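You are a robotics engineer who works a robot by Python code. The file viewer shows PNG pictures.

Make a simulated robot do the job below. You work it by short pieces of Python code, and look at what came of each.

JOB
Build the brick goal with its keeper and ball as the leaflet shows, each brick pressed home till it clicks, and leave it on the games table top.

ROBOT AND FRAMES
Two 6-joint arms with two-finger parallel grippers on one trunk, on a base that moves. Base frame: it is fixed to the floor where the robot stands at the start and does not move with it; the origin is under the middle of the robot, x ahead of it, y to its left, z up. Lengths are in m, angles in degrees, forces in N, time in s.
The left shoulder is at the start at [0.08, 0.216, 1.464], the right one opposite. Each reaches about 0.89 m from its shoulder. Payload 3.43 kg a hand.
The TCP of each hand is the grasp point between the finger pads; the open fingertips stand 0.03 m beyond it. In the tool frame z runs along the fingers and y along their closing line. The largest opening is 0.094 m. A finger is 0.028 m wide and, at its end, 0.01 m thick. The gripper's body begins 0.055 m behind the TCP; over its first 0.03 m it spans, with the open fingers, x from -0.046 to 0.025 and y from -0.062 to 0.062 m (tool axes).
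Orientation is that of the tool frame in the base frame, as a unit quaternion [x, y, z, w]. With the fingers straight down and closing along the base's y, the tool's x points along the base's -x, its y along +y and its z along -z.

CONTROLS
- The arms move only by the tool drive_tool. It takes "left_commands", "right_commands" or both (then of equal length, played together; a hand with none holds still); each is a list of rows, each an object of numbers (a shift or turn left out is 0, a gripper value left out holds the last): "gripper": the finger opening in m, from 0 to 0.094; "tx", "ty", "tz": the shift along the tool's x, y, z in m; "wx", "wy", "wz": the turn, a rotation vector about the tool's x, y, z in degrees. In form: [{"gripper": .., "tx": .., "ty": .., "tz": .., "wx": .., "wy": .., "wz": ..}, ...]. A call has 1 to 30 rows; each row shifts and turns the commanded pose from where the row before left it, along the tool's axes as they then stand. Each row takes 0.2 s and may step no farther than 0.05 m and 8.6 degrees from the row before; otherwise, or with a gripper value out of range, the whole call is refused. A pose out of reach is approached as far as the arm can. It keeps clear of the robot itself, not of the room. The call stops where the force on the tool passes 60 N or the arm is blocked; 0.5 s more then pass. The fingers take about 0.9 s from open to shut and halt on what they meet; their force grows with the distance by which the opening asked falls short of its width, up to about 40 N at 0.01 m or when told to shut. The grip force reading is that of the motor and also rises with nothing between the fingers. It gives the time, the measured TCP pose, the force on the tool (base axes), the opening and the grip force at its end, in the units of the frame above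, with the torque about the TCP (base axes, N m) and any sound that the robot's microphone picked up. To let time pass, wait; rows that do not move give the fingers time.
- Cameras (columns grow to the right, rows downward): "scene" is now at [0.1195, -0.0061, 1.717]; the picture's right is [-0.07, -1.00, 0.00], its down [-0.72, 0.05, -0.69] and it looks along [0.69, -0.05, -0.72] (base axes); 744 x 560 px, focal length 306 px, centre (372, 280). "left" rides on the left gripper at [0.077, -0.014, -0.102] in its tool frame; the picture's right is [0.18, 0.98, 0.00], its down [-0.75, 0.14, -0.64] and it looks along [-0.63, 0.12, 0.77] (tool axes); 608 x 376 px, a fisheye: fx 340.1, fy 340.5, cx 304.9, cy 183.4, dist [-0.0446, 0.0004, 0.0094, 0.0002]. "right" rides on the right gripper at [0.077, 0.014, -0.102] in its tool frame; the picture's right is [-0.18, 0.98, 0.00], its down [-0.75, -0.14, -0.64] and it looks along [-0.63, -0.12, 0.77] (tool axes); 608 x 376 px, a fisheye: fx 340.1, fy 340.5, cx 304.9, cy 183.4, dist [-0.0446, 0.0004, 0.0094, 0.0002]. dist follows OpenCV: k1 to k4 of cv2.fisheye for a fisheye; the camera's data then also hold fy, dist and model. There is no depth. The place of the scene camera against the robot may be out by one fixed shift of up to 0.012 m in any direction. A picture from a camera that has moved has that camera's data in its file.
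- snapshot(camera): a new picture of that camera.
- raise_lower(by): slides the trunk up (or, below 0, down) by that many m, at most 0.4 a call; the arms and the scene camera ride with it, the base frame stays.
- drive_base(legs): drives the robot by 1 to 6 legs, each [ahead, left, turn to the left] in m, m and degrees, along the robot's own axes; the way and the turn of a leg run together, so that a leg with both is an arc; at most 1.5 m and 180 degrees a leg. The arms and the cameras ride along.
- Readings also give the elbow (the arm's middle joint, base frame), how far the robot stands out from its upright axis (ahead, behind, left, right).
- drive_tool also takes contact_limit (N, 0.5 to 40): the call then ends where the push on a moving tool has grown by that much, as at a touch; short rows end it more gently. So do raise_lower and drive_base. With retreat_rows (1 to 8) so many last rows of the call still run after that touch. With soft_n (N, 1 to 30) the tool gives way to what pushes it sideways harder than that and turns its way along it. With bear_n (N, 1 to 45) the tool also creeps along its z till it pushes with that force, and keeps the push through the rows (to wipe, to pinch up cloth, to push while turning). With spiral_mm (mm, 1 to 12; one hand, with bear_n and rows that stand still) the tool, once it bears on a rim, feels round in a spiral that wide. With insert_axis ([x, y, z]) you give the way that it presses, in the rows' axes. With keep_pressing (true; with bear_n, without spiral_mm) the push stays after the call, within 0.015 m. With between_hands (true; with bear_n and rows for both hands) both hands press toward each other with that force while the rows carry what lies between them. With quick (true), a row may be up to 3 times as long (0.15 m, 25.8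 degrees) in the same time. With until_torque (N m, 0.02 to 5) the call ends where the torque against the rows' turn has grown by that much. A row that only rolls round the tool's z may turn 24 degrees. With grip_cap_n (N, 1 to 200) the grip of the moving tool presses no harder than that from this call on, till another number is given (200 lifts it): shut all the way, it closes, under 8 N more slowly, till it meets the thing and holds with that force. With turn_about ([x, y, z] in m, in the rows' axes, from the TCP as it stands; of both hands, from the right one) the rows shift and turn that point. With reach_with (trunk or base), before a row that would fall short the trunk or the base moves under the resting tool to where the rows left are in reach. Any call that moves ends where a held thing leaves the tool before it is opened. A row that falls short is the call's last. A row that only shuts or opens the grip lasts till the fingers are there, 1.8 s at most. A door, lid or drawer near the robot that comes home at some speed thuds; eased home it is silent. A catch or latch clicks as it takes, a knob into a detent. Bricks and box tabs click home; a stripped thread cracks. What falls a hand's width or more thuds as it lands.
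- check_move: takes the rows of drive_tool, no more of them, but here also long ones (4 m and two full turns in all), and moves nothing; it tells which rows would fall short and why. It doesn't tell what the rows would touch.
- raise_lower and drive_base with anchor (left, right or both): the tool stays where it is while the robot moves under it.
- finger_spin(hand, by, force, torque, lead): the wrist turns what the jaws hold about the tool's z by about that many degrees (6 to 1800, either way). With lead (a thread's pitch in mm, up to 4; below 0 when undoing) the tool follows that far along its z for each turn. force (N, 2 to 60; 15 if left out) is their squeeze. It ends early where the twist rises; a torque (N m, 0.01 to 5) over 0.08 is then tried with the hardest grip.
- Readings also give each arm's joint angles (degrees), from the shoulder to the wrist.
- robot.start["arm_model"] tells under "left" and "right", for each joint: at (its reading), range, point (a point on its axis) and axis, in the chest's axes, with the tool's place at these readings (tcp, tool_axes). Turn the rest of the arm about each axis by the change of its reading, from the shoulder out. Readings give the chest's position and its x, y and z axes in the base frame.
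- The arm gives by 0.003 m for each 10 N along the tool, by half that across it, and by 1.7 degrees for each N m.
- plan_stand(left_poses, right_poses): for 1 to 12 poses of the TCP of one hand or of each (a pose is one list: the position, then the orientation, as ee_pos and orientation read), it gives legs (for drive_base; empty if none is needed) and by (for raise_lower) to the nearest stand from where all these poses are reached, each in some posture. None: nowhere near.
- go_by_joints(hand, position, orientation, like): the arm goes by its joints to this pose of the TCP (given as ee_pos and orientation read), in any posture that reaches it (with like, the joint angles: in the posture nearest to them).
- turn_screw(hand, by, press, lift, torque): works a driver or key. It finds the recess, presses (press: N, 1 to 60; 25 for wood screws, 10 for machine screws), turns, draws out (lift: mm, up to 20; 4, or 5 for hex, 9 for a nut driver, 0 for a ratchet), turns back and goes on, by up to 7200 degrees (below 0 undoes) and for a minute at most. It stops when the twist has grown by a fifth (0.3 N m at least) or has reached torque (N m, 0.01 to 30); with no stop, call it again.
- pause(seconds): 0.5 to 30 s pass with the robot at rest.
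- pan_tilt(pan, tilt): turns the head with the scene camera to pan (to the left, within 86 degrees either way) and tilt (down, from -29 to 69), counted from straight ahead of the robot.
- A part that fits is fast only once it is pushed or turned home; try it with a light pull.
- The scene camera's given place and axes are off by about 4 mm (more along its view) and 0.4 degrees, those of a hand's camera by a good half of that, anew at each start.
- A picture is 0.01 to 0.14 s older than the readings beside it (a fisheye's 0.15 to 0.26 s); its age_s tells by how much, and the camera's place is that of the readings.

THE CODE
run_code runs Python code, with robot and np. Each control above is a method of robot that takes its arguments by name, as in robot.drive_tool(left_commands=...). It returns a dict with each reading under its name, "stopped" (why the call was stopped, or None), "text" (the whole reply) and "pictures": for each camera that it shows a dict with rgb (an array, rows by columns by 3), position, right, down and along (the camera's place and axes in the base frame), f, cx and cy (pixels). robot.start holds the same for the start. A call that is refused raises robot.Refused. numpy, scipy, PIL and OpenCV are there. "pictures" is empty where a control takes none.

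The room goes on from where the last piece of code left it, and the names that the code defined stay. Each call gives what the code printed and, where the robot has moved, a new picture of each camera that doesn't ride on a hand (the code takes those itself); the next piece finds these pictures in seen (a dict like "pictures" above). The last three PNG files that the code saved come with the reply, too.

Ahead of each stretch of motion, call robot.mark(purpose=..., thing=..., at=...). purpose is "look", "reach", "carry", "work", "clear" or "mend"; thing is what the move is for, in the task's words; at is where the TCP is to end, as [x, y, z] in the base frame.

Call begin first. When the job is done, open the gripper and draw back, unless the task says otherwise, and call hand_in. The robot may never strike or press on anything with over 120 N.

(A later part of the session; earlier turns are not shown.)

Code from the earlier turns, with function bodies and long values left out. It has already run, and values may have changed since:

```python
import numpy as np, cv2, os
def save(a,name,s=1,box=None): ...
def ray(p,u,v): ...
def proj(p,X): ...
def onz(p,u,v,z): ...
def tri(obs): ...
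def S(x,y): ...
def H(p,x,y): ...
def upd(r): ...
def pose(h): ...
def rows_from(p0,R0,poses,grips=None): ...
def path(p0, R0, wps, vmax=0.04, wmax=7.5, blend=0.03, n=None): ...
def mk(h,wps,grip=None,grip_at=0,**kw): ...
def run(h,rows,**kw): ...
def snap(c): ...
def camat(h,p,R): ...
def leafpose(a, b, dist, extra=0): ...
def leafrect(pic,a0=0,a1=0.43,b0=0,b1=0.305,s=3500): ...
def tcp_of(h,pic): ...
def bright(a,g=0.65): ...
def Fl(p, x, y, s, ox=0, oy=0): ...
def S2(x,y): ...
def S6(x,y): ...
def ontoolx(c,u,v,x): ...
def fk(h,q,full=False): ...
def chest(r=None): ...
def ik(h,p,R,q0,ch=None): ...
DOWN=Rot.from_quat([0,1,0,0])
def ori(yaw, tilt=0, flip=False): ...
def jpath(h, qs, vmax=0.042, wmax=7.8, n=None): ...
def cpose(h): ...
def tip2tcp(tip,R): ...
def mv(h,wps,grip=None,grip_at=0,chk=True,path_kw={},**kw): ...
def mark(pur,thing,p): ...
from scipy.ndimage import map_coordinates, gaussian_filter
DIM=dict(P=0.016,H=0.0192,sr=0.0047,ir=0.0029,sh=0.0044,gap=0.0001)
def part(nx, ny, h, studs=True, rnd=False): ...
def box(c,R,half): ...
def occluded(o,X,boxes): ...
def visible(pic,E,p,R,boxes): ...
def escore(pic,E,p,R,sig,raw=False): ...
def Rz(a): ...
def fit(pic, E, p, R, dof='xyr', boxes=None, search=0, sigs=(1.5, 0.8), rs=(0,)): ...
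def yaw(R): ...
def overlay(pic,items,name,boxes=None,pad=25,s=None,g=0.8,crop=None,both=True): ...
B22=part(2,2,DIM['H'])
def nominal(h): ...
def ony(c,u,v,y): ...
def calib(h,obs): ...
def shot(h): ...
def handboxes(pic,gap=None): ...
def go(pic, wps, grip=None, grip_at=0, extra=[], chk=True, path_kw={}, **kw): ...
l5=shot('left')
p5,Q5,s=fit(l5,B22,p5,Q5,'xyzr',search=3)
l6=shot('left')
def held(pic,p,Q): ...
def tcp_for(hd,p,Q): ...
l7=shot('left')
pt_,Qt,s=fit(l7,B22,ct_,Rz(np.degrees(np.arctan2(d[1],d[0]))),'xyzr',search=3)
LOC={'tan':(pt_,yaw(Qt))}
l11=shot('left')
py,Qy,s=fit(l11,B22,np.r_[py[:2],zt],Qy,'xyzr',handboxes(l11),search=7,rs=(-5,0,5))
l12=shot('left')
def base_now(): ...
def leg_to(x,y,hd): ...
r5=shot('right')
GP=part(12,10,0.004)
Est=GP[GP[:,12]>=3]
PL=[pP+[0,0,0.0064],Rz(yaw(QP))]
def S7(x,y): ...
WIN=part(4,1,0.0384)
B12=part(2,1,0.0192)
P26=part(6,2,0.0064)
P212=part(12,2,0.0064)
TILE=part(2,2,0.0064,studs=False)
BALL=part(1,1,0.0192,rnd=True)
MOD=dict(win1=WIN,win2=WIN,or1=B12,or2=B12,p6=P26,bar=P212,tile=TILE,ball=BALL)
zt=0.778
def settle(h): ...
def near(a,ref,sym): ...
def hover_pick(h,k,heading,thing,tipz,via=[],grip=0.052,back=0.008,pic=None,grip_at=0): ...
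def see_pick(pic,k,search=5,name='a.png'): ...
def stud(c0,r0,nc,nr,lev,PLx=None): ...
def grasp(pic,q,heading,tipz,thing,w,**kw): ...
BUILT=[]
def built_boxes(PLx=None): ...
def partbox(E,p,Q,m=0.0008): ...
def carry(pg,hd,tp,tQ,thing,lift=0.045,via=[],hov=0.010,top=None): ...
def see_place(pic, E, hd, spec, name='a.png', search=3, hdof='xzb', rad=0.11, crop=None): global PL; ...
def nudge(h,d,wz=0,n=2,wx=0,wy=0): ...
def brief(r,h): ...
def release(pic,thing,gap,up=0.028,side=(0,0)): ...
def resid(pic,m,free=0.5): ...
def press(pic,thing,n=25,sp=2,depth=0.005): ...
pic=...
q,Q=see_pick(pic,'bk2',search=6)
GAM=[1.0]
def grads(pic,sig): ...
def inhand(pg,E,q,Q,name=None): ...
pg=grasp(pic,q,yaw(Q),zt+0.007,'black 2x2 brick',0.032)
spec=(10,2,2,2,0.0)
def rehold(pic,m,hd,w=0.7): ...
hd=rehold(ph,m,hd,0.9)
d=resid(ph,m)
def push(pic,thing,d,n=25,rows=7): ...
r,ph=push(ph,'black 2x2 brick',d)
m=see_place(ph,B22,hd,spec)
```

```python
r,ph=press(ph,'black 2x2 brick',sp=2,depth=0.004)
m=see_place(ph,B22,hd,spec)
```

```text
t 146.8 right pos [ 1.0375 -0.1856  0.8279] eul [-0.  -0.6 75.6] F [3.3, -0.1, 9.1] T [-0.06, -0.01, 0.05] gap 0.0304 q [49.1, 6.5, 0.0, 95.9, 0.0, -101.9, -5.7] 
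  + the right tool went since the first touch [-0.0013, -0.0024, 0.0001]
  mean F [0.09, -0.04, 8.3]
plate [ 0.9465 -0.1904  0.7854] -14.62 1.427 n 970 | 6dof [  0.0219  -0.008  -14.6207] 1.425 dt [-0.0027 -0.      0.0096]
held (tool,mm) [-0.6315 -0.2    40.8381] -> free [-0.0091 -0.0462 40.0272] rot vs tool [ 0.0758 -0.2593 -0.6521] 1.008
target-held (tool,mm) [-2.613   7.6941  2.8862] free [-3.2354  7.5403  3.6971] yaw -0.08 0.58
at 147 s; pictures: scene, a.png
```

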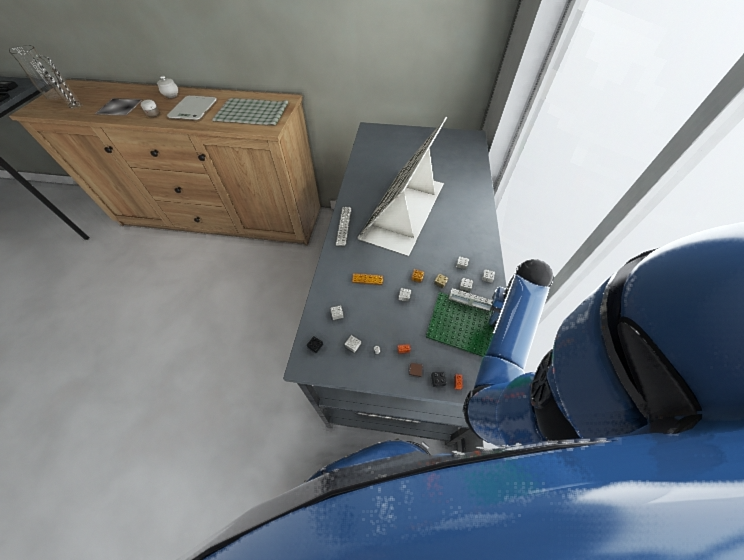

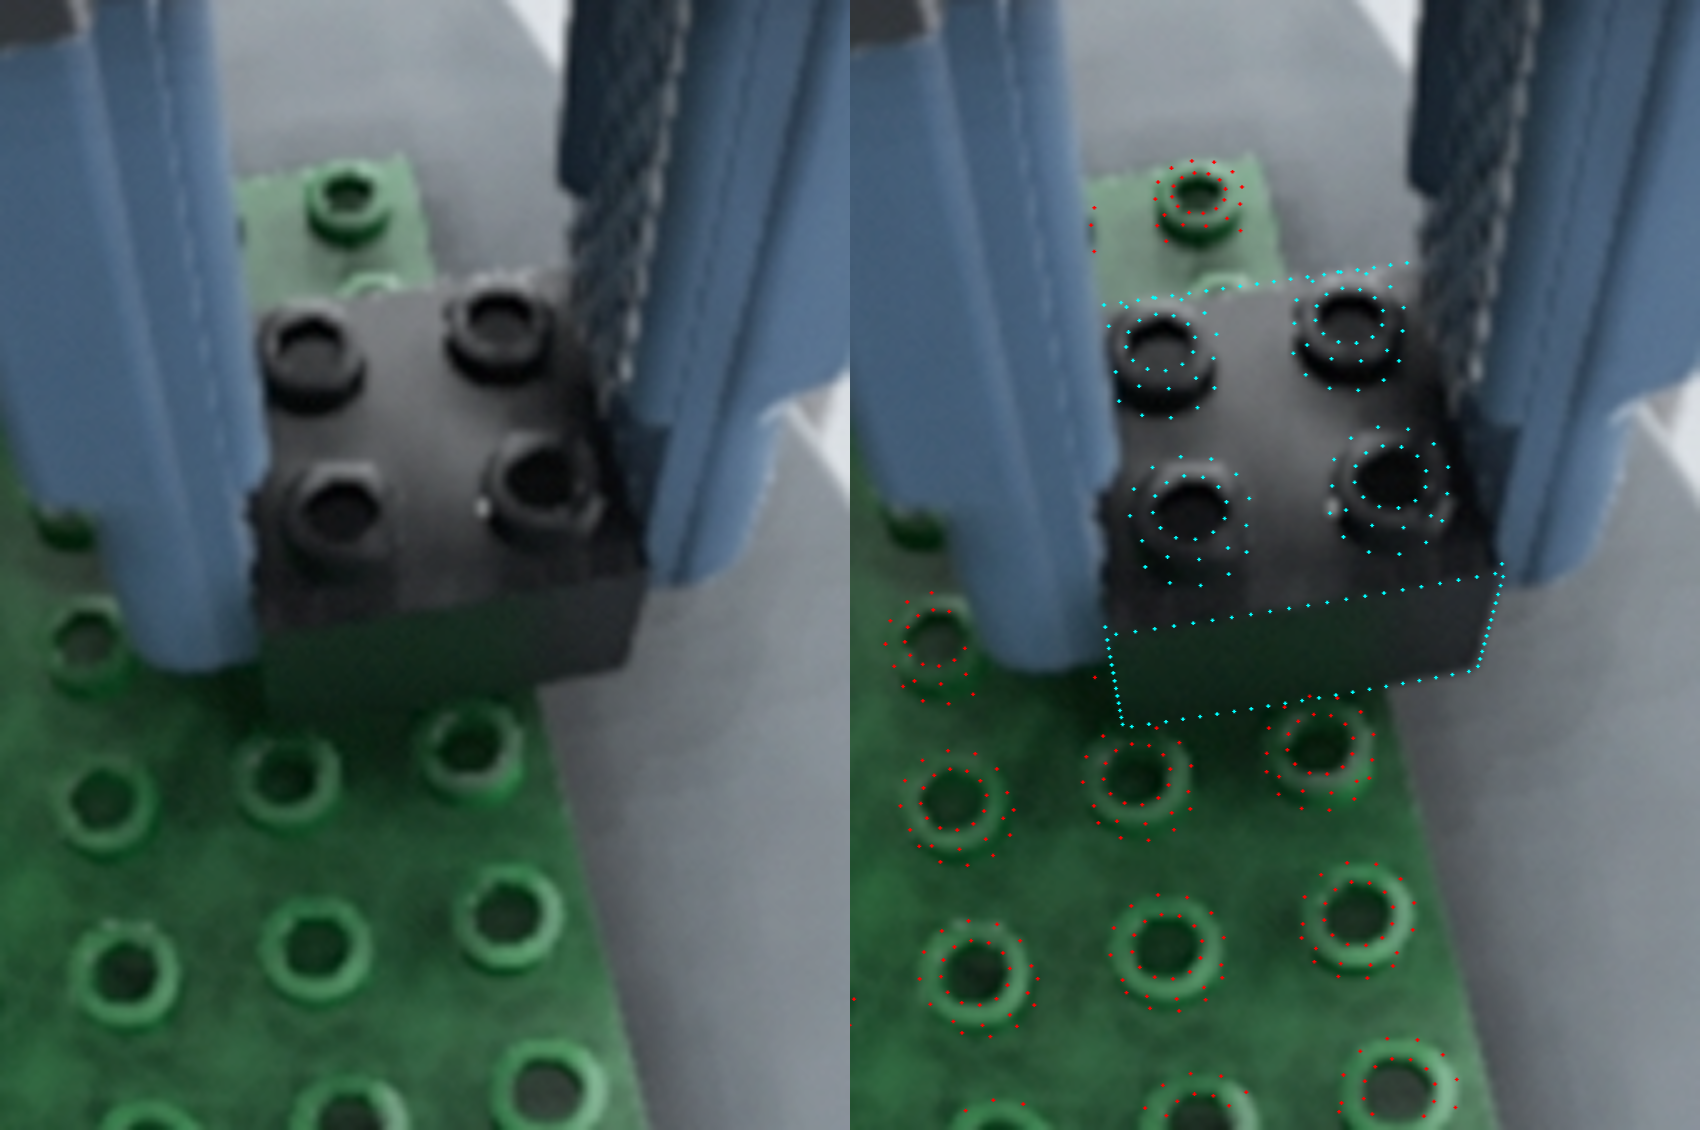

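```python
GAM[0]=1.3
data=[]
def add(pic,mk_,p,Q,bx): data.append([pic,mk_,np.array(p),Q,bx])
m22=lambda:part(2,2,DIM['H'])
add(l11,m22,py,Qy,handboxes(l11)); add(l7,m22,pt_,Qt,handboxes(l7)); add(l5,m22,p5,Q5,None)
q,Q,s=fit(l12,B22,py,Qy,'xyzr',handboxes(l12),search=3); add(l12,m22,q,Q,handboxes(l12))
q,Q,s=fit(l6,B22,p5,Q5,'xyzr',handboxes(l6),search=3); add(l6,m22,q,Q,handboxes(l6))
add(pic,m22,LOC['bk2'][0],Rz(LOC['bk2'][1]),handboxes(pic))
def total():
    t=[]
    for d_ in data:
        p_,Q_,s=fit(d_[0],d_[1](),d_[2],d_[3],'xyzr',d_[4],sigs=(0.7,)); t.append(s)
    return np.array(t)
for d_ in data: d_[2],d_[3],_=fit(d_[0],d_[1](),d_[2],d_[3],'xyzr',d_[4])
D0=dict(DIM)
for it in range(2):
  for k,st in (('ir',0.00015),('sr',0.00015),('sh',0.00025),('gap',0.00012),('H',0.0002)):
    v0=DIM[k]; vs=v0+st*np.arange(-2,3); sc_=[]
    for v in vs: DIM[k]=v; sc_.append(total().mean())
    a=np.polyfit(vs*1e3,sc_,2); DIM[k]=float(np.clip(-a[1]/2/a[0]*1e-3,vs[0],vs[-1])) if a[0]<0 else vs[np.argmax(sc_)]
    print(k,np.round(sc_,3),round(DIM[k]*1e3,2))
print([round(float(fit(d_[0],d_[1](),d_[2],d_[3],'xyzr',d_[4])[0][2]),4) for d_ in data])
```

```text
ir [2.028 2.029 2.023 2.008 1.982] 2.72
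sr [2.005 2.022 2.03  2.022 2.008] 4.71
sh [2.032 2.039 2.03  2.011 1.978] 4.13
gap [2.033 2.037 2.039 2.038 2.042] 0.34
H [2.046 2.045 2.042 2.031 2.023] 18.85
ir [2.034 2.044 2.046 2.039 2.021] 2.67
sr [2.017 2.034 2.046 2.041 2.025] 4.74
sh [2.025 2.045 2.046 2.026 2.011] 4.04
gap [2.038 2.039 2.048 2.043 2.035] 0.34
H [2.04  2.045 2.048 2.047 2.045] 18.94
[0.7778, 0.779, 0.7795, 0.78, 0.7792, 0.7785]
at 147 s; pictures: none, as the robot has not moved
```

```python
DIM.update(ir=0.0027,sr=0.00474,sh=0.00405,gap=0.0003,H=0.0190)
def models():
    global B22,WIN,B12,P26,P212,TILE,BALL,GP,Est,MOD
    B22=part(2,2,0.0190); WIN=part(4,1,0.0382); B12=part(2,1,0.0190); P26=part(6,2,0.0063); P212=part(12,2,0.0063); TILE=part(2,2,0.0063,studs=False); BALL=part(1,1,0.0190,rnd=True)
    GP=part(12,10,0.004); GP[:,2]-=0.004; Est=GP[GP[:,12]>=3]
    MOD=dict(win1=WIN,win2=WIN,or1=B12,or2=B12,p6=P26,bar=P212,tile=TILE,ball=BALL)
models(); zt=0.779
m=see_place(ph,B22,hd,spec); hd=rehold(ph,m,hd,1.0); d=resid(ph,m,1.0); print(d*1e3)
mark('mend','black 2x2 brick',ph['tcp']+ph['R'].apply([d[0],d[1],-0.002]))
run('right',[dict(tz=-0.004),dict(tx=float(d[0]/2),ty=float(d[1]/2)),dict(tx=float(d[0]/2),ty=float(d[1]/2)),{}]); ph=settle('right')
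m=see_place(ph,B22,hd,spec)
```

```text
plate [ 0.9465 -0.1904  0.7857] -14.62 1.425 n 974 | 6dof [  0.0353   0.0324 -14.6047] 1.425 dt [ 0.0001  0.0186 -0.0452]
held (tool,mm) [-0.6315 -0.2    40.8381] -> free [ 0.7962  0.0847 38.4885] rot vs tool [ 0.0326  0.0489 -0.7876] 1.008
target-held (tool,mm) [-2.6226  7.7069  2.6209] free [-4.0503  7.4222  4.9705] yaw -0.06 0.73
[-4.0503  7.4222  4.9705]
t 147.7 right pos [ 1.0296 -0.1783  0.8282] eul [ 0.4 -0.3 76.5] F [1.5, -0.3, 0.7] T [-0.03, -0.05, 0.0] gap 0.0304 q [48.1, 7.0, 0.0, 95.4, 0.4, -102.1, -5.6] 
plate [ 0.9445 -0.1897  0.7844] -14.08 1.453 n 920 | 6dof [ -0.4374  -0.0586 -14.0747] 1.457 dt [ 0.0082 -0.0704  0.1166]
held (tool,mm) [ 0.7962  0.0847 38.4885] -> free [ 0.8128  0.1808 38.46  ] rot vs tool [ 0.118   0.0588 -0.5416] 1.042
target-held (tool,mm) [-1.091  -0.7279  4.6939] free [-1.1076 -0.8239  4.7223] yaw -0.51 0.03
at 148 s; pictures: scene, a.png
```

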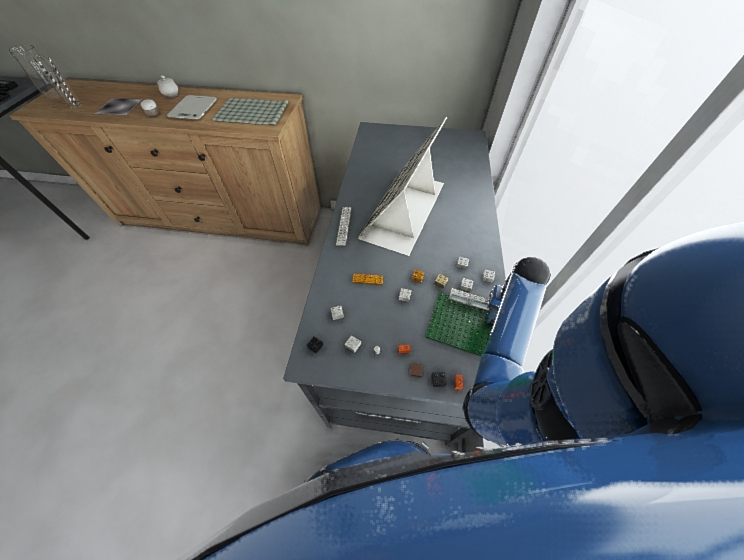

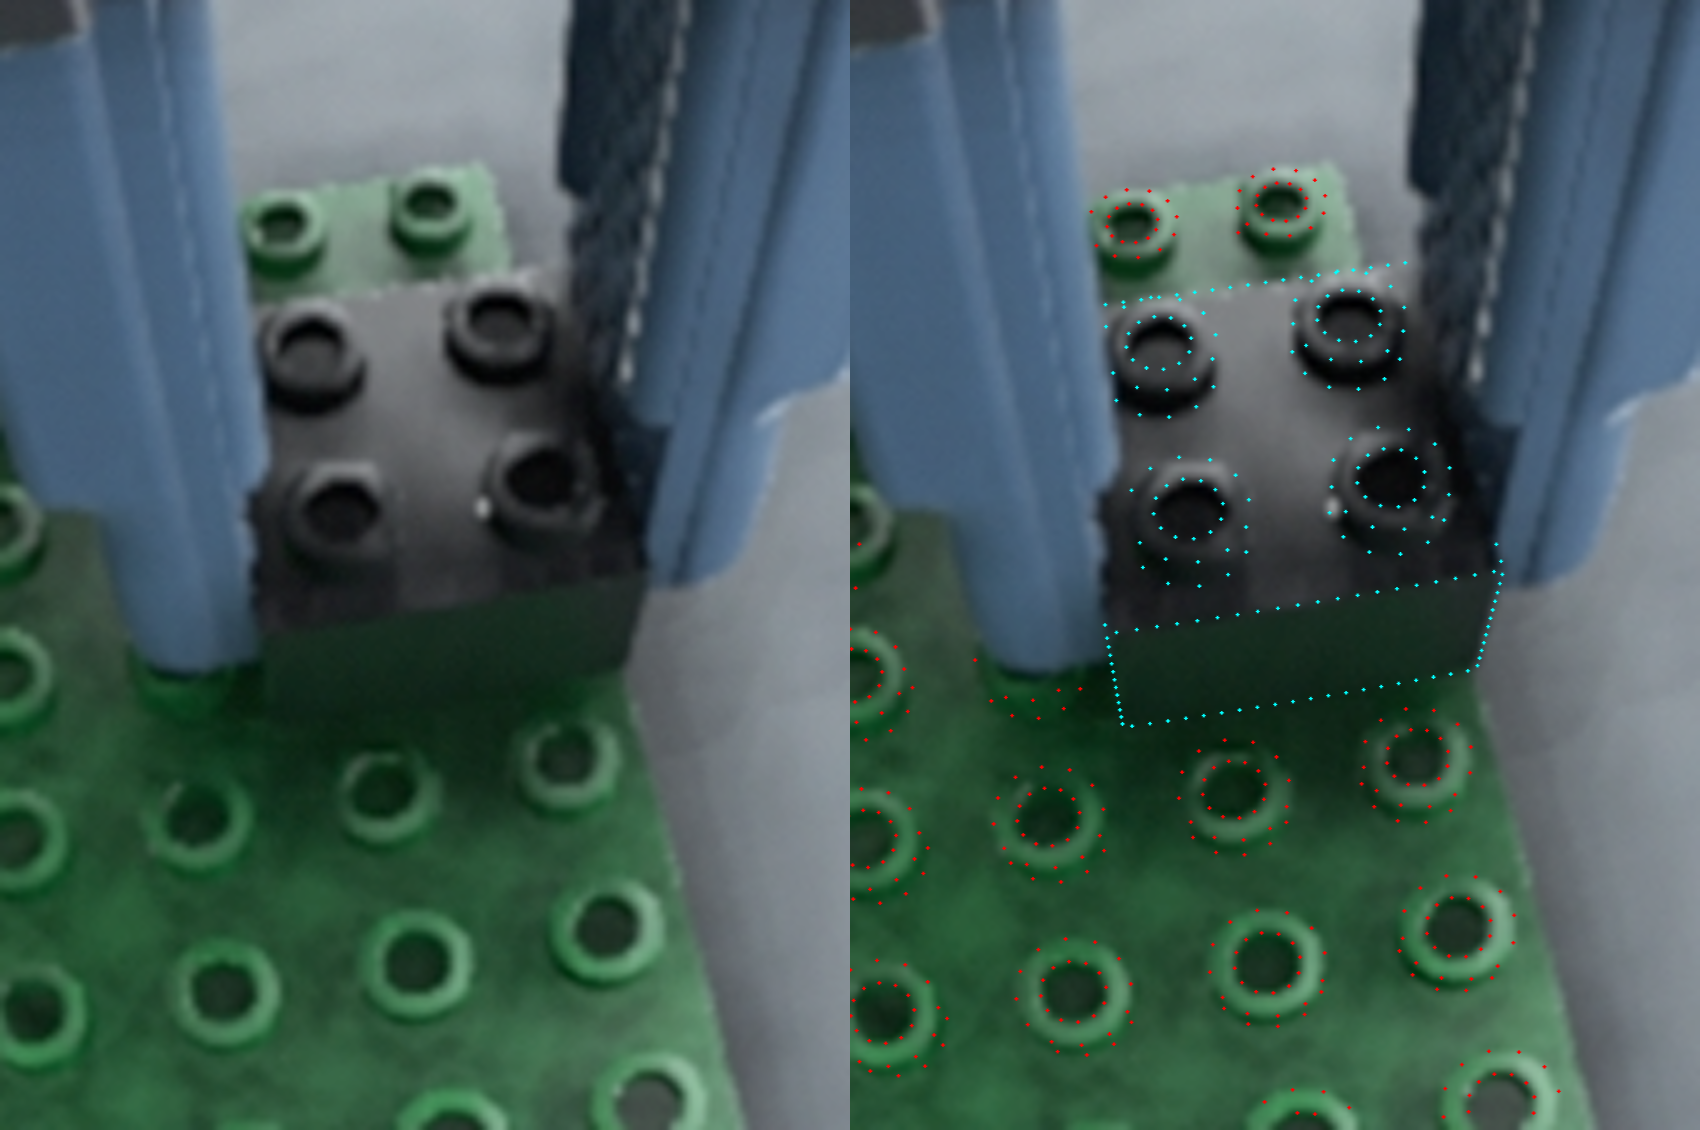

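```python
import io,contextlib
def quiet(f,*a,**k):
    with contextlib.redirect_stdout(io.StringIO()): return f(*a,**k)
def meas(pic,E,hd,spec,bias,**kw):
    m=quiet(see_place,pic,E,hd,spec,**kw); Rt=pic['R'].inv()
    t4=stud(*spec); t=(m['t']+t4)/2
    d=Rt.apply(t-m['hp0'])-bias; dy=near(yaw(m['Q'])-yaw(m['hQ0']),0,90)
    print('  resid mm',np.round(d*1e3,2),'yaw',round(dy,2),'| free-held',np.round(Rt.apply(m['hp']-m['hp0'])*1e3,2),np.round((m['hQ0'].inv()*m['hQ']).as_euler('xyz',degrees=True),2),'plate',np.round(m['P'],4),np.round(m['Q'].as_euler('xyz',degrees=True),2))
    return m,d,dy
def align(pic,E,hd,spec,bias,zgoal=0.0052,tol=0.00035,nmax=4,ytol=0.6,yaw0=0.0,**kw):
    h=pic['hand']
    for i in range(nmax+1):
        m,d,dy=meas(pic,E,hd,spec,bias,**kw); dy-=yaw0
        if (np.hypot(d[0],d[1])<tol and abs(dy)<ytol and d[2]<zgoal+0.002) or i==nmax: break
        dz=d[2]-zgoal; dz=dz if abs(dz)>0.0007 else 0
        n=1 if np.linalg.norm([d[0],d[1],dz])<0.004 else 3
        wz=-dy if abs(dy)>ytol*0.7 else 0
        pic=quiet(nudge,h,[d[0],d[1],dz],wz=wz,n=n)
    return pic,m,d
BIAS=np.array([-0.0004,0,0.0008])
ph=nudge('right',[-0.0006,-0.0008,-0.0015],n=1)
ph,m,d=align(ph,B22,hd,spec,BIAS,yaw0=-0.5)
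```

```text
t 148.2 right pos [ 1.0306 -0.1779  0.8291] eul [ 0.4 -0.3 76.5] F [0.0, 0.7, -0.1] T [0.01, 0.01, 0.01] gap 0.0304 q [48.2, 7.3, 0.0, 95.4, 0.5, -102.4, -5.7] 
  resid mm [ 0.1  -0.71  4.67] yaw -0.31 | free-held [ 0.06  0.15 -0.06] [ 0.24  0.08 -0.49] plate [ 0.9446 -0.1887  0.7856] [ -0.36  -0.19 -13.86]
  resid mm [1.12 1.05 5.68] yaw -0.27 | free-held [ 0.01  0.07 -0.  ] [ 0.1   0.04 -0.6 ] plate [ 0.9455 -0.1917  0.7858] [ -0.39   0.05 -13.79]
  resid mm [-0.66 -0.56  6.23] yaw -0.28 | free-held [ 0.13  0.16 -0.17] [ 0.22  0.1  -0.56] plate [ 0.9451 -0.1898  0.7842] [ -0.18   0.01 -13.79]
  resid mm [-0.47 -0.15  5.73] yaw -0.27 | free-held [-0.03  0.04  0.07] [ 0.03  0.06 -0.6 ] plate [ 0.9462 -0.1898  0.7852] [ -0.24  -0.06 -13.82]
  resid mm [-0.27 -0.29  5.37] yaw -0.27 | free-held [ 0.1   0.15 -0.12] [ 0.26  0.18 -0.6 ] plate [ 0.9449 -0.1911  0.7857] [ -0.28  -0.15 -13.8 ]
at 151 s; pictures: scene, a.png
```

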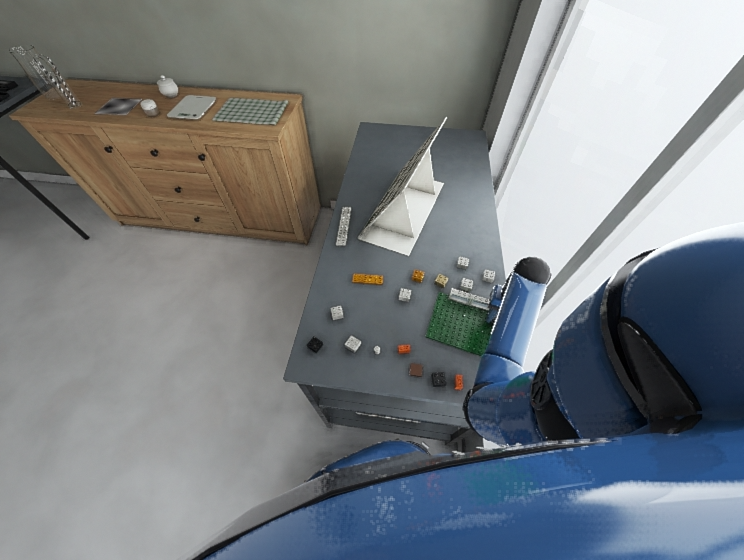

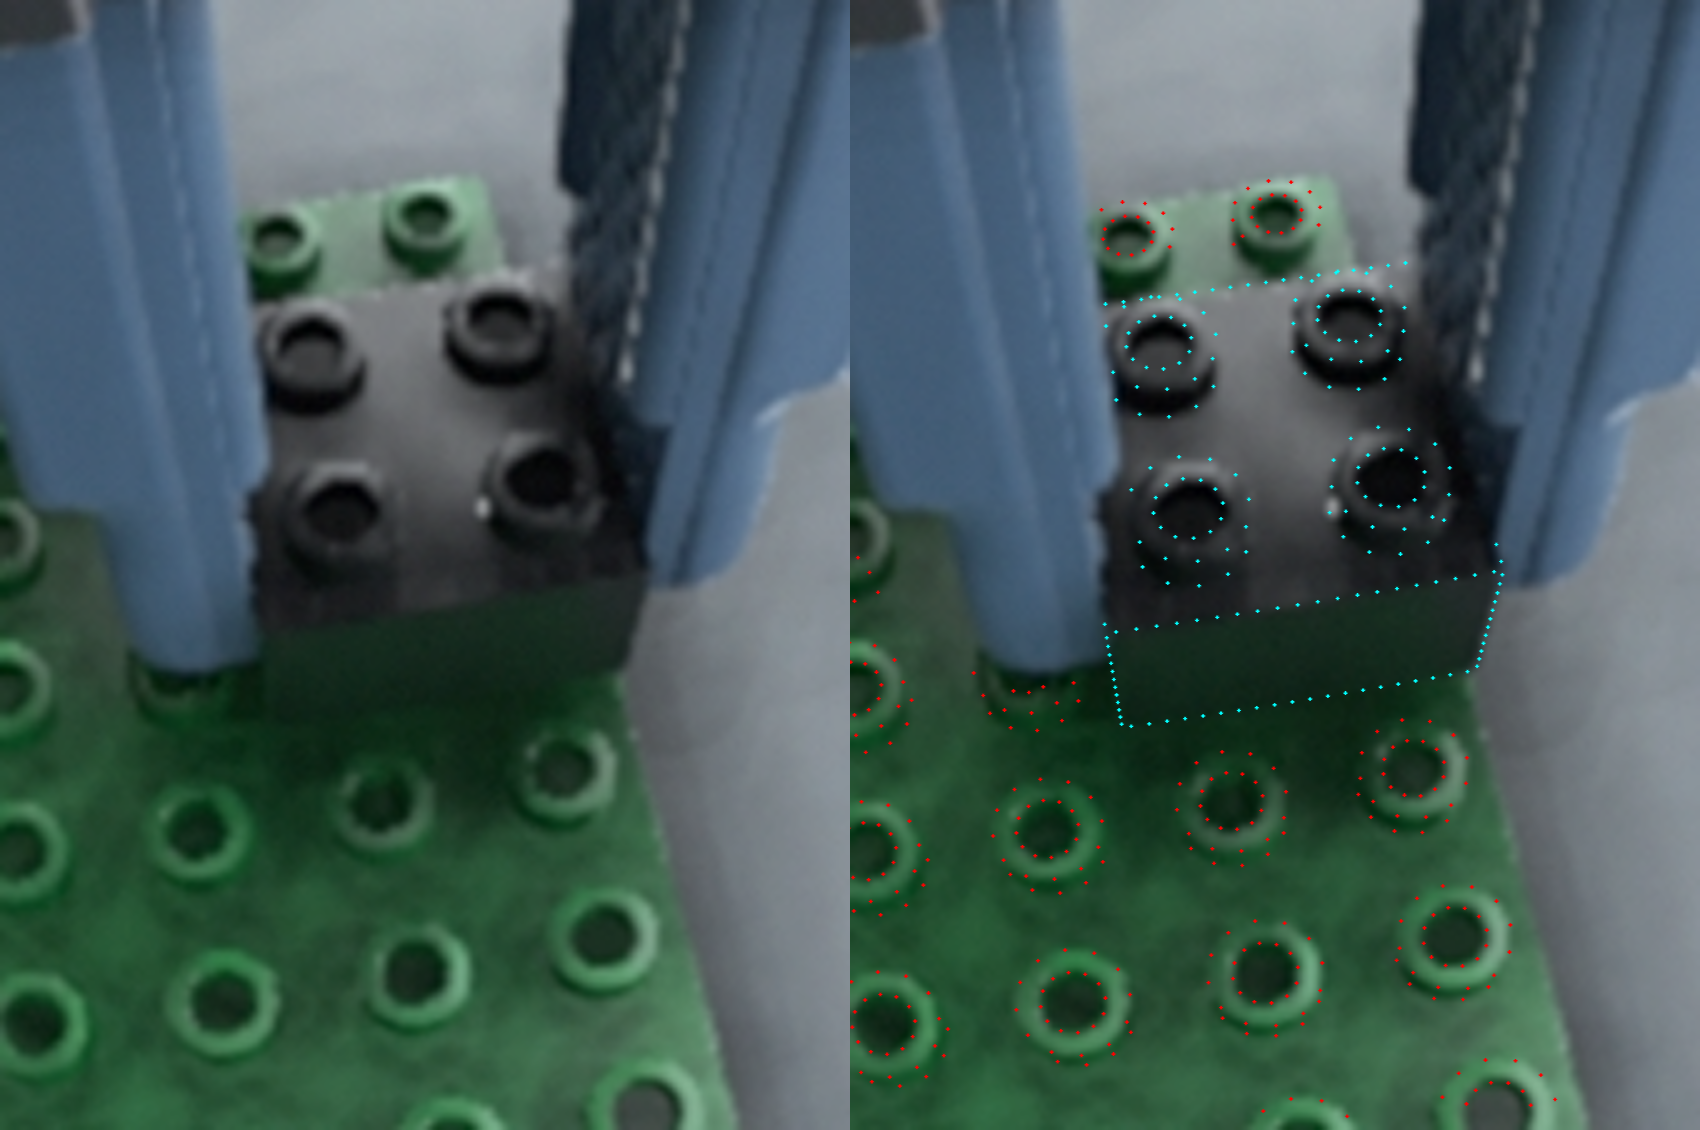

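```python
r,ph=push(ph,'black 2x2 brick',np.array([0,0,0.005]),rows=6)
m,d,dy=meas(ph,B22,hd,spec,BIAS)
```

```text
t 152.3 right pos [ 1.029  -0.1789  0.8248] eul [-0.2 -0.1 76.4] F [-1.6, -1.1, 25.3] T [-0.32, -0.06, 0.0] gap 0.0304 q [47.8, 7.5, 0.0, 93.5, -0.2, -101.2, -5.4] 
  + heard click
  mean F [-0.55, -1.33, 17.24]
  resid mm [ 0.35 -0.15 -0.12] yaw -0.3 | free-held [-0.03  0.13 -0.63] [ 0.11 -0.79 -0.55] plate [ 0.9449 -0.1903  0.7855] [ -0.17  -0.03 -13.83]
at 152 s; pictures: scene, a.png
```

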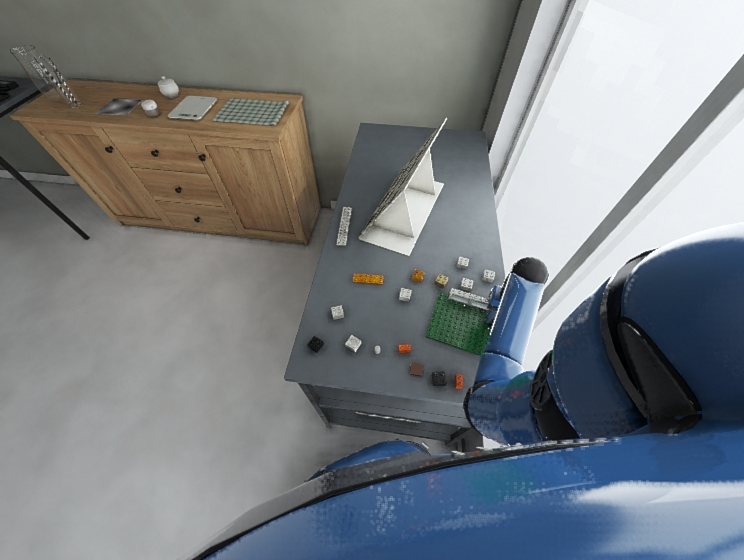

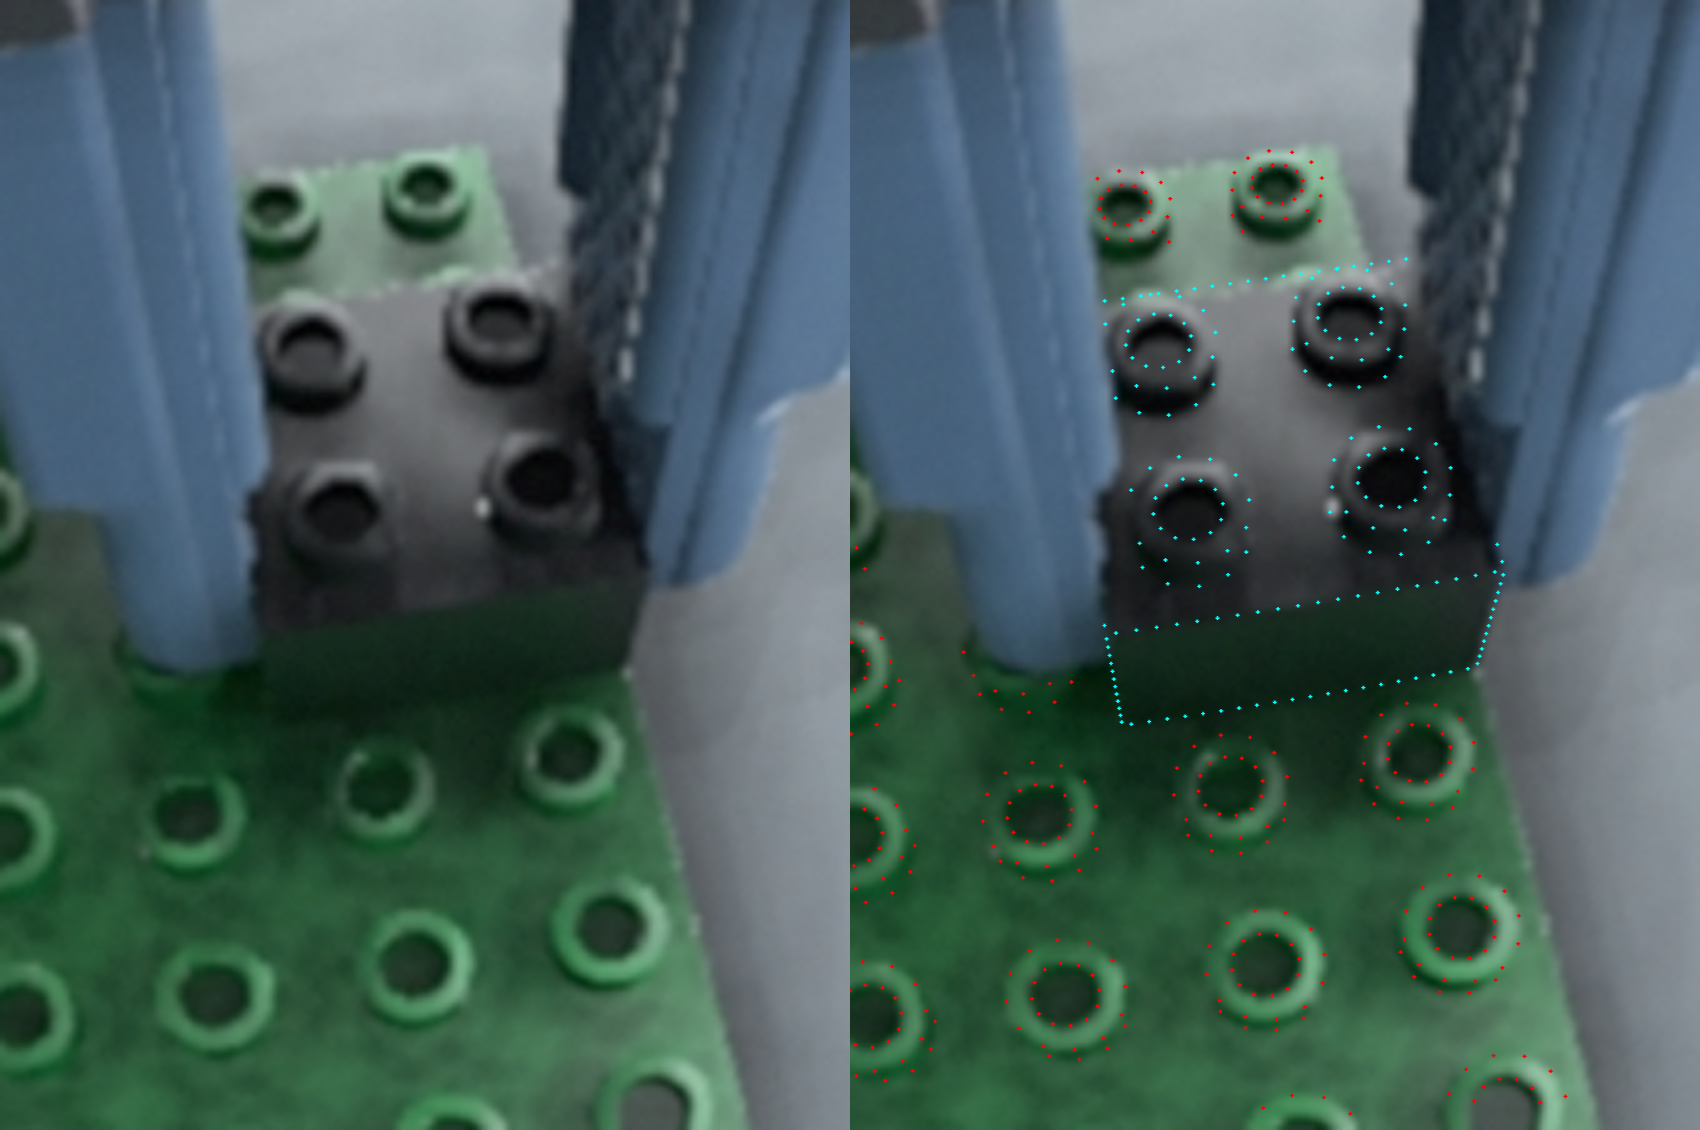

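```python
BUILT.append((10,2,2,2,0.0,0.0192))
r=upd(robot.pause(seconds=0.5)); brief(r,'right')
```

```text
t 152.8 right pos [ 1.029  -0.1789  0.8248] eul [-0.2 -0.1 76.4] F [-0.5, -2.8, 25.8] T [-0.34, -0.08, 0.01] gap 0.0304 q [47.8, 7.5, 0.0, 93.6, -0.2, -101.2, -5.4] 
  mean F [-0.77, -2.4, 25.99]
at 153 s; pictures: scene
```

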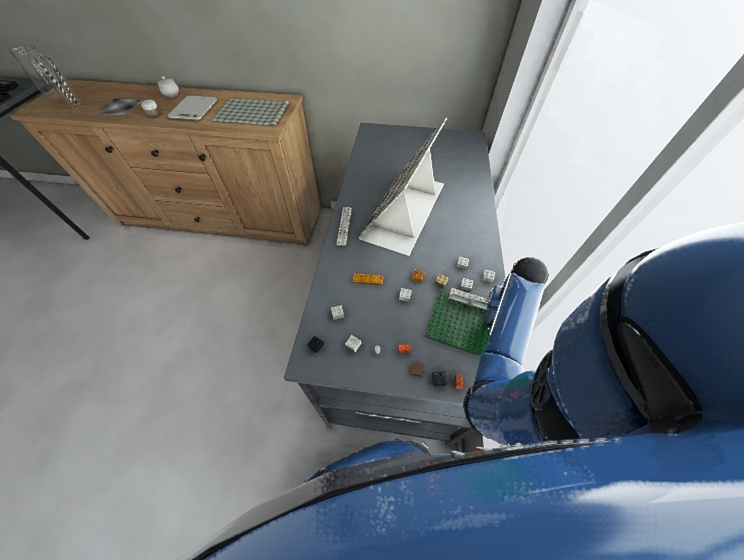

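```python
def unload(h,thing):
    mark('clear',thing,pose(h)[0]+[0,0,0.028]); return run(h,[{}]*3,bear_n=2)
unload('right','black 2x2 brick')
release(ph,'black 2x2 brick',0.05,up=0.034)
LOC['bk3']=(LOC['bk3'][0]+[0.005,0.001,0],LOC['bk3'][1])
pic=hover_pick('right','bk3',60.7,'black 2x2 brick',zt+0.05,grip=0.054,via=[(np.array([0.97,-0.22,0.868]),ori(74))])
q,Q=see_pick(pic,'bk3',search=6)
```

```text
t 153.6 right pos [ 1.0291 -0.1788  0.8249] eul [-0.1  0.1 76.4] F [-0.4, 0.4, 2.1] T [-0.15, -0.1, 0.0] gap 0.0304 q [47.8, 7.2, 0.0, 94.3, -0.1, -101.7, -5.4] 
  mean F [-0.57, -1.06, 9.45]
t 155.1 right pos [ 1.0309 -0.1773  0.8569] eul [-0.1  0.1 76.4] F [-1.0, -0.2, -0.3] T [0.0, 0.01, -0.02] gap 0.0503 q [47.9, 8.0, 0.0, 99.2, -0.1, -107.3, -5.5] 
t 158.6 right pos [ 0.5224 -0.3271  0.8579] eul [ 0.3  0.2 60.9] F [0.2, -0.4, 0.1] T [0.0, 0.0, -0.01] gap 0.0545 q [-29.6, 14.3, 0.0, 91.1, 0.1, -105.3, 87.6] 
bk3 at [ 0.5274 -0.31    0.779 ] -26.15 1.24 | free z [ 0.5287 -0.3087  0.7758] 1.27
at 159 s; pictures: scene, a.png
```

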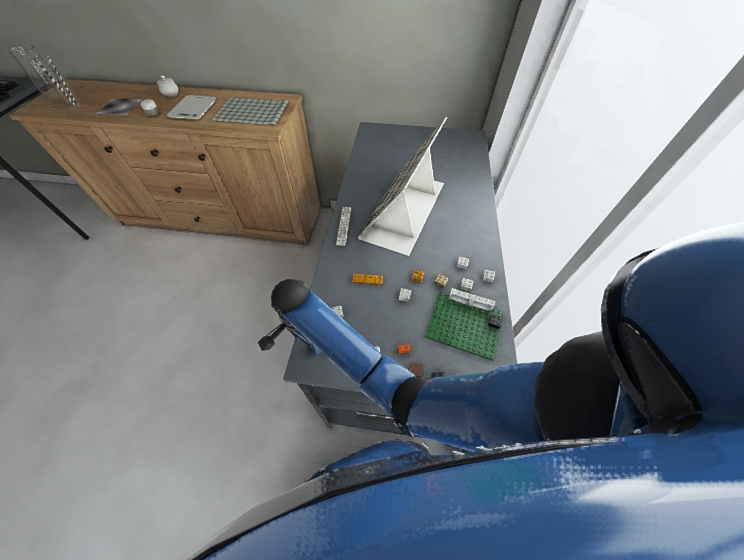

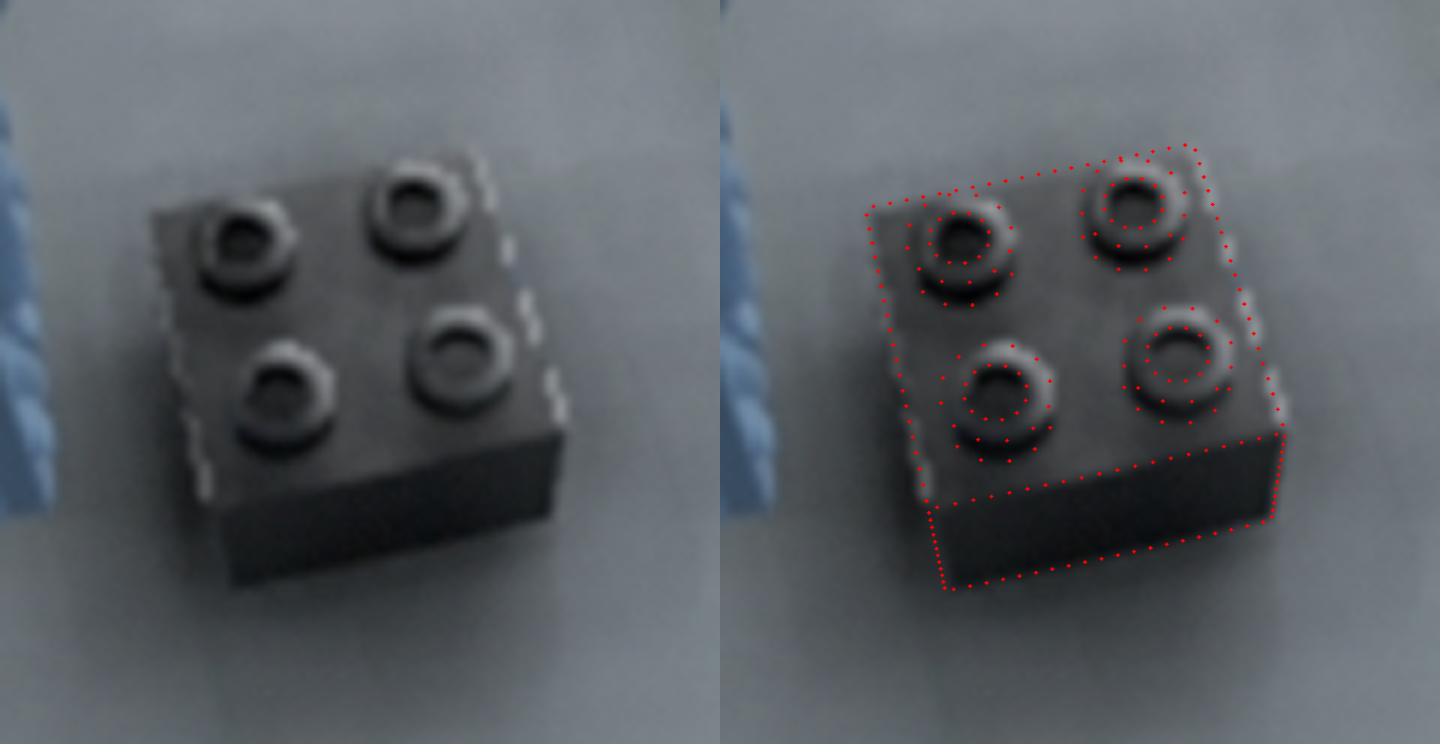

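```python
def align(pic,E,hd,spec,bias,zgoal=0.0052,tol=0.0005,nmax=5,ytol=0.7,yaw0=0.0,**kw):
    h=pic['hand']
    for i in range(nmax+1):
        m,d,dy=meas(pic,E,hd,spec,bias,**kw); dy-=yaw0
        if (np.hypot(d[0],d[1])<tol and abs(dy)<ytol and d[2]<zgoal+0.002) or i==nmax: break
        dz=d[2]-zgoal; dz=dz if abs(dz)>0.0008 else 0
        n=2 if np.linalg.norm([d[0],d[1],dz])<0.004 else 3
        g=1.0 if i==0 else 0.85
        wz=-dy if abs(dy)>ytol*0.6 else 0
        pic=quiet(nudge,h,[g*d[0],g*d[1],dz],wz=wz,n=n)
    return pic,m,d,np.hypot(d[0],d[1])<tol*1.3
def place(ph,E,hd,spec,thing,bias,n=25,yaw0=-0.3,ytol=0.7,tol=0.0005,**kw):
    m=see_place(ph,E,hd,spec,**kw); hd=rehold(ph,m,hd,0.6)
    ph,m,d,ok=align(ph,E,hd,spec,bias,yaw0=yaw0,ytol=ytol,tol=tol,**kw)
    if not ok: print('NOT ALIGNED'); return ph,hd,False
    r,ph=push(ph,thing,np.array([0,0,d[2]]),rows=6,n=n)
    m,d,dy=meas(ph,E,hd,spec,bias,**kw)
    ok='click' in str(r.get('heard','')); print('CLICK' if ok else 'NO CLICK')
    return ph,hd,ok
BIAS=np.array([-0.0001,-0.00015,0.0006])
hdg=near(yaw(Q),60,90); Q=Rz(hdg)
pg=grasp(pic,q,hdg,zt+0.0055,'black 2x2 brick',0.032)
hd=inhand(pg,B22,q,Q)
spec=(0,2,2,2,0.0)
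ph=carry(pg,hd,stud(*spec),PL[1]*Rz(90),'black 2x2 brick',lift=0.042,hov=0.010)
ph,hd,ok=place(ph,B22,hd,spec,'black 2x2 brick',BIAS)
```

```text
t 160.9 right pos [ 0.5259 -0.3108  0.8167] eul [ 0.  -0.2 63.8] F [-0.6, 0.7, -0.8] T [-0.02, -0.02, -0.03] gap 0.0302 q [-27.7, 14.7, 0.0, 83.1, -0.2, -97.7, 82.9] 
  mean F [-0.14, 0.22, 0.07]
in hand [-0.6897 -0.0384 38.1301] [-0.1111  0.2718  0.3308] 1.0 bottom z 0.7806
t 163.9 right pos [ 0.8753 -0.1379  0.8307] eul [ 0.2  0.  76.2] F [0.4, -0.2, 0.3] T [0.0, -0.02, 0.02] gap 0.0302 q [25.7, 10.3, 0.0, 91.4, 0.3, -101.6, 17.1] 
plate [ 0.9455 -0.1923  0.7839] -13.82 1.918 n 1026 | 6dof [  0.0416  -0.0654 -13.843 ] 1.918 dt [ 0.0559  0.0302 -0.1279]
held (tool,mm) [-0.6897 -0.0384 38.1301] -> free [-0.0073  0.2691 37.3816] rot vs tool [0.3867 1.0354 0.1566] 0.919
target-held (tool,mm) [ 4.1489 -0.1803  7.8111] free [ 3.4666 -0.4878  8.5595] yaw -0.04 -0.2
  resid mm [ 3.86 -0.18  7.58] yaw -0.04 | free-held [ 0.2   0.11 -0.22] [0.37 0.97 0.16] plate [ 0.9455 -0.1923  0.7839] [  0.03  -0.06 -13.84]
  resid mm [-0.66 -0.66  4.32] yaw 0.07 | free-held [-0.24 -0.06  0.26] [0.14 0.72 0.23] plate [ 0.9438 -0.1917  0.7845] [ -0.05   0.08 -13.73]
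  resid mm [-0.37 -0.33  4.24] yaw 0.31 | free-held [-0.45 -0.17  0.52] [-0.07  0.6   0.08] plate [ 0.9458 -0.1929  0.7852] [ -0.2   -0.03 -13.48]
t 167.2 right pos [ 0.8745 -0.1438  0.8279] eul [ 0.5 -0.3 76. ] F [1.8, -4.2, 26.2] T [0.04, 0.18, 0.04] gap 0.0302 q [25.7, 9.5, 0.0, 91.6, 0.6, -100.9, 17.1] 
  mean F [2.13, -3.5, 20.63]
  resid mm [-0.48  0.56  4.39] yaw 0.37 | free-held [-0.15 -0.06  0.13] [0.14 0.69 0.08] plate [ 0.9449 -0.1917  0.7859] [ -0.12  -0.04 -13.42]
NO CLICK
at 167 s; pictures: scene, a.png
```

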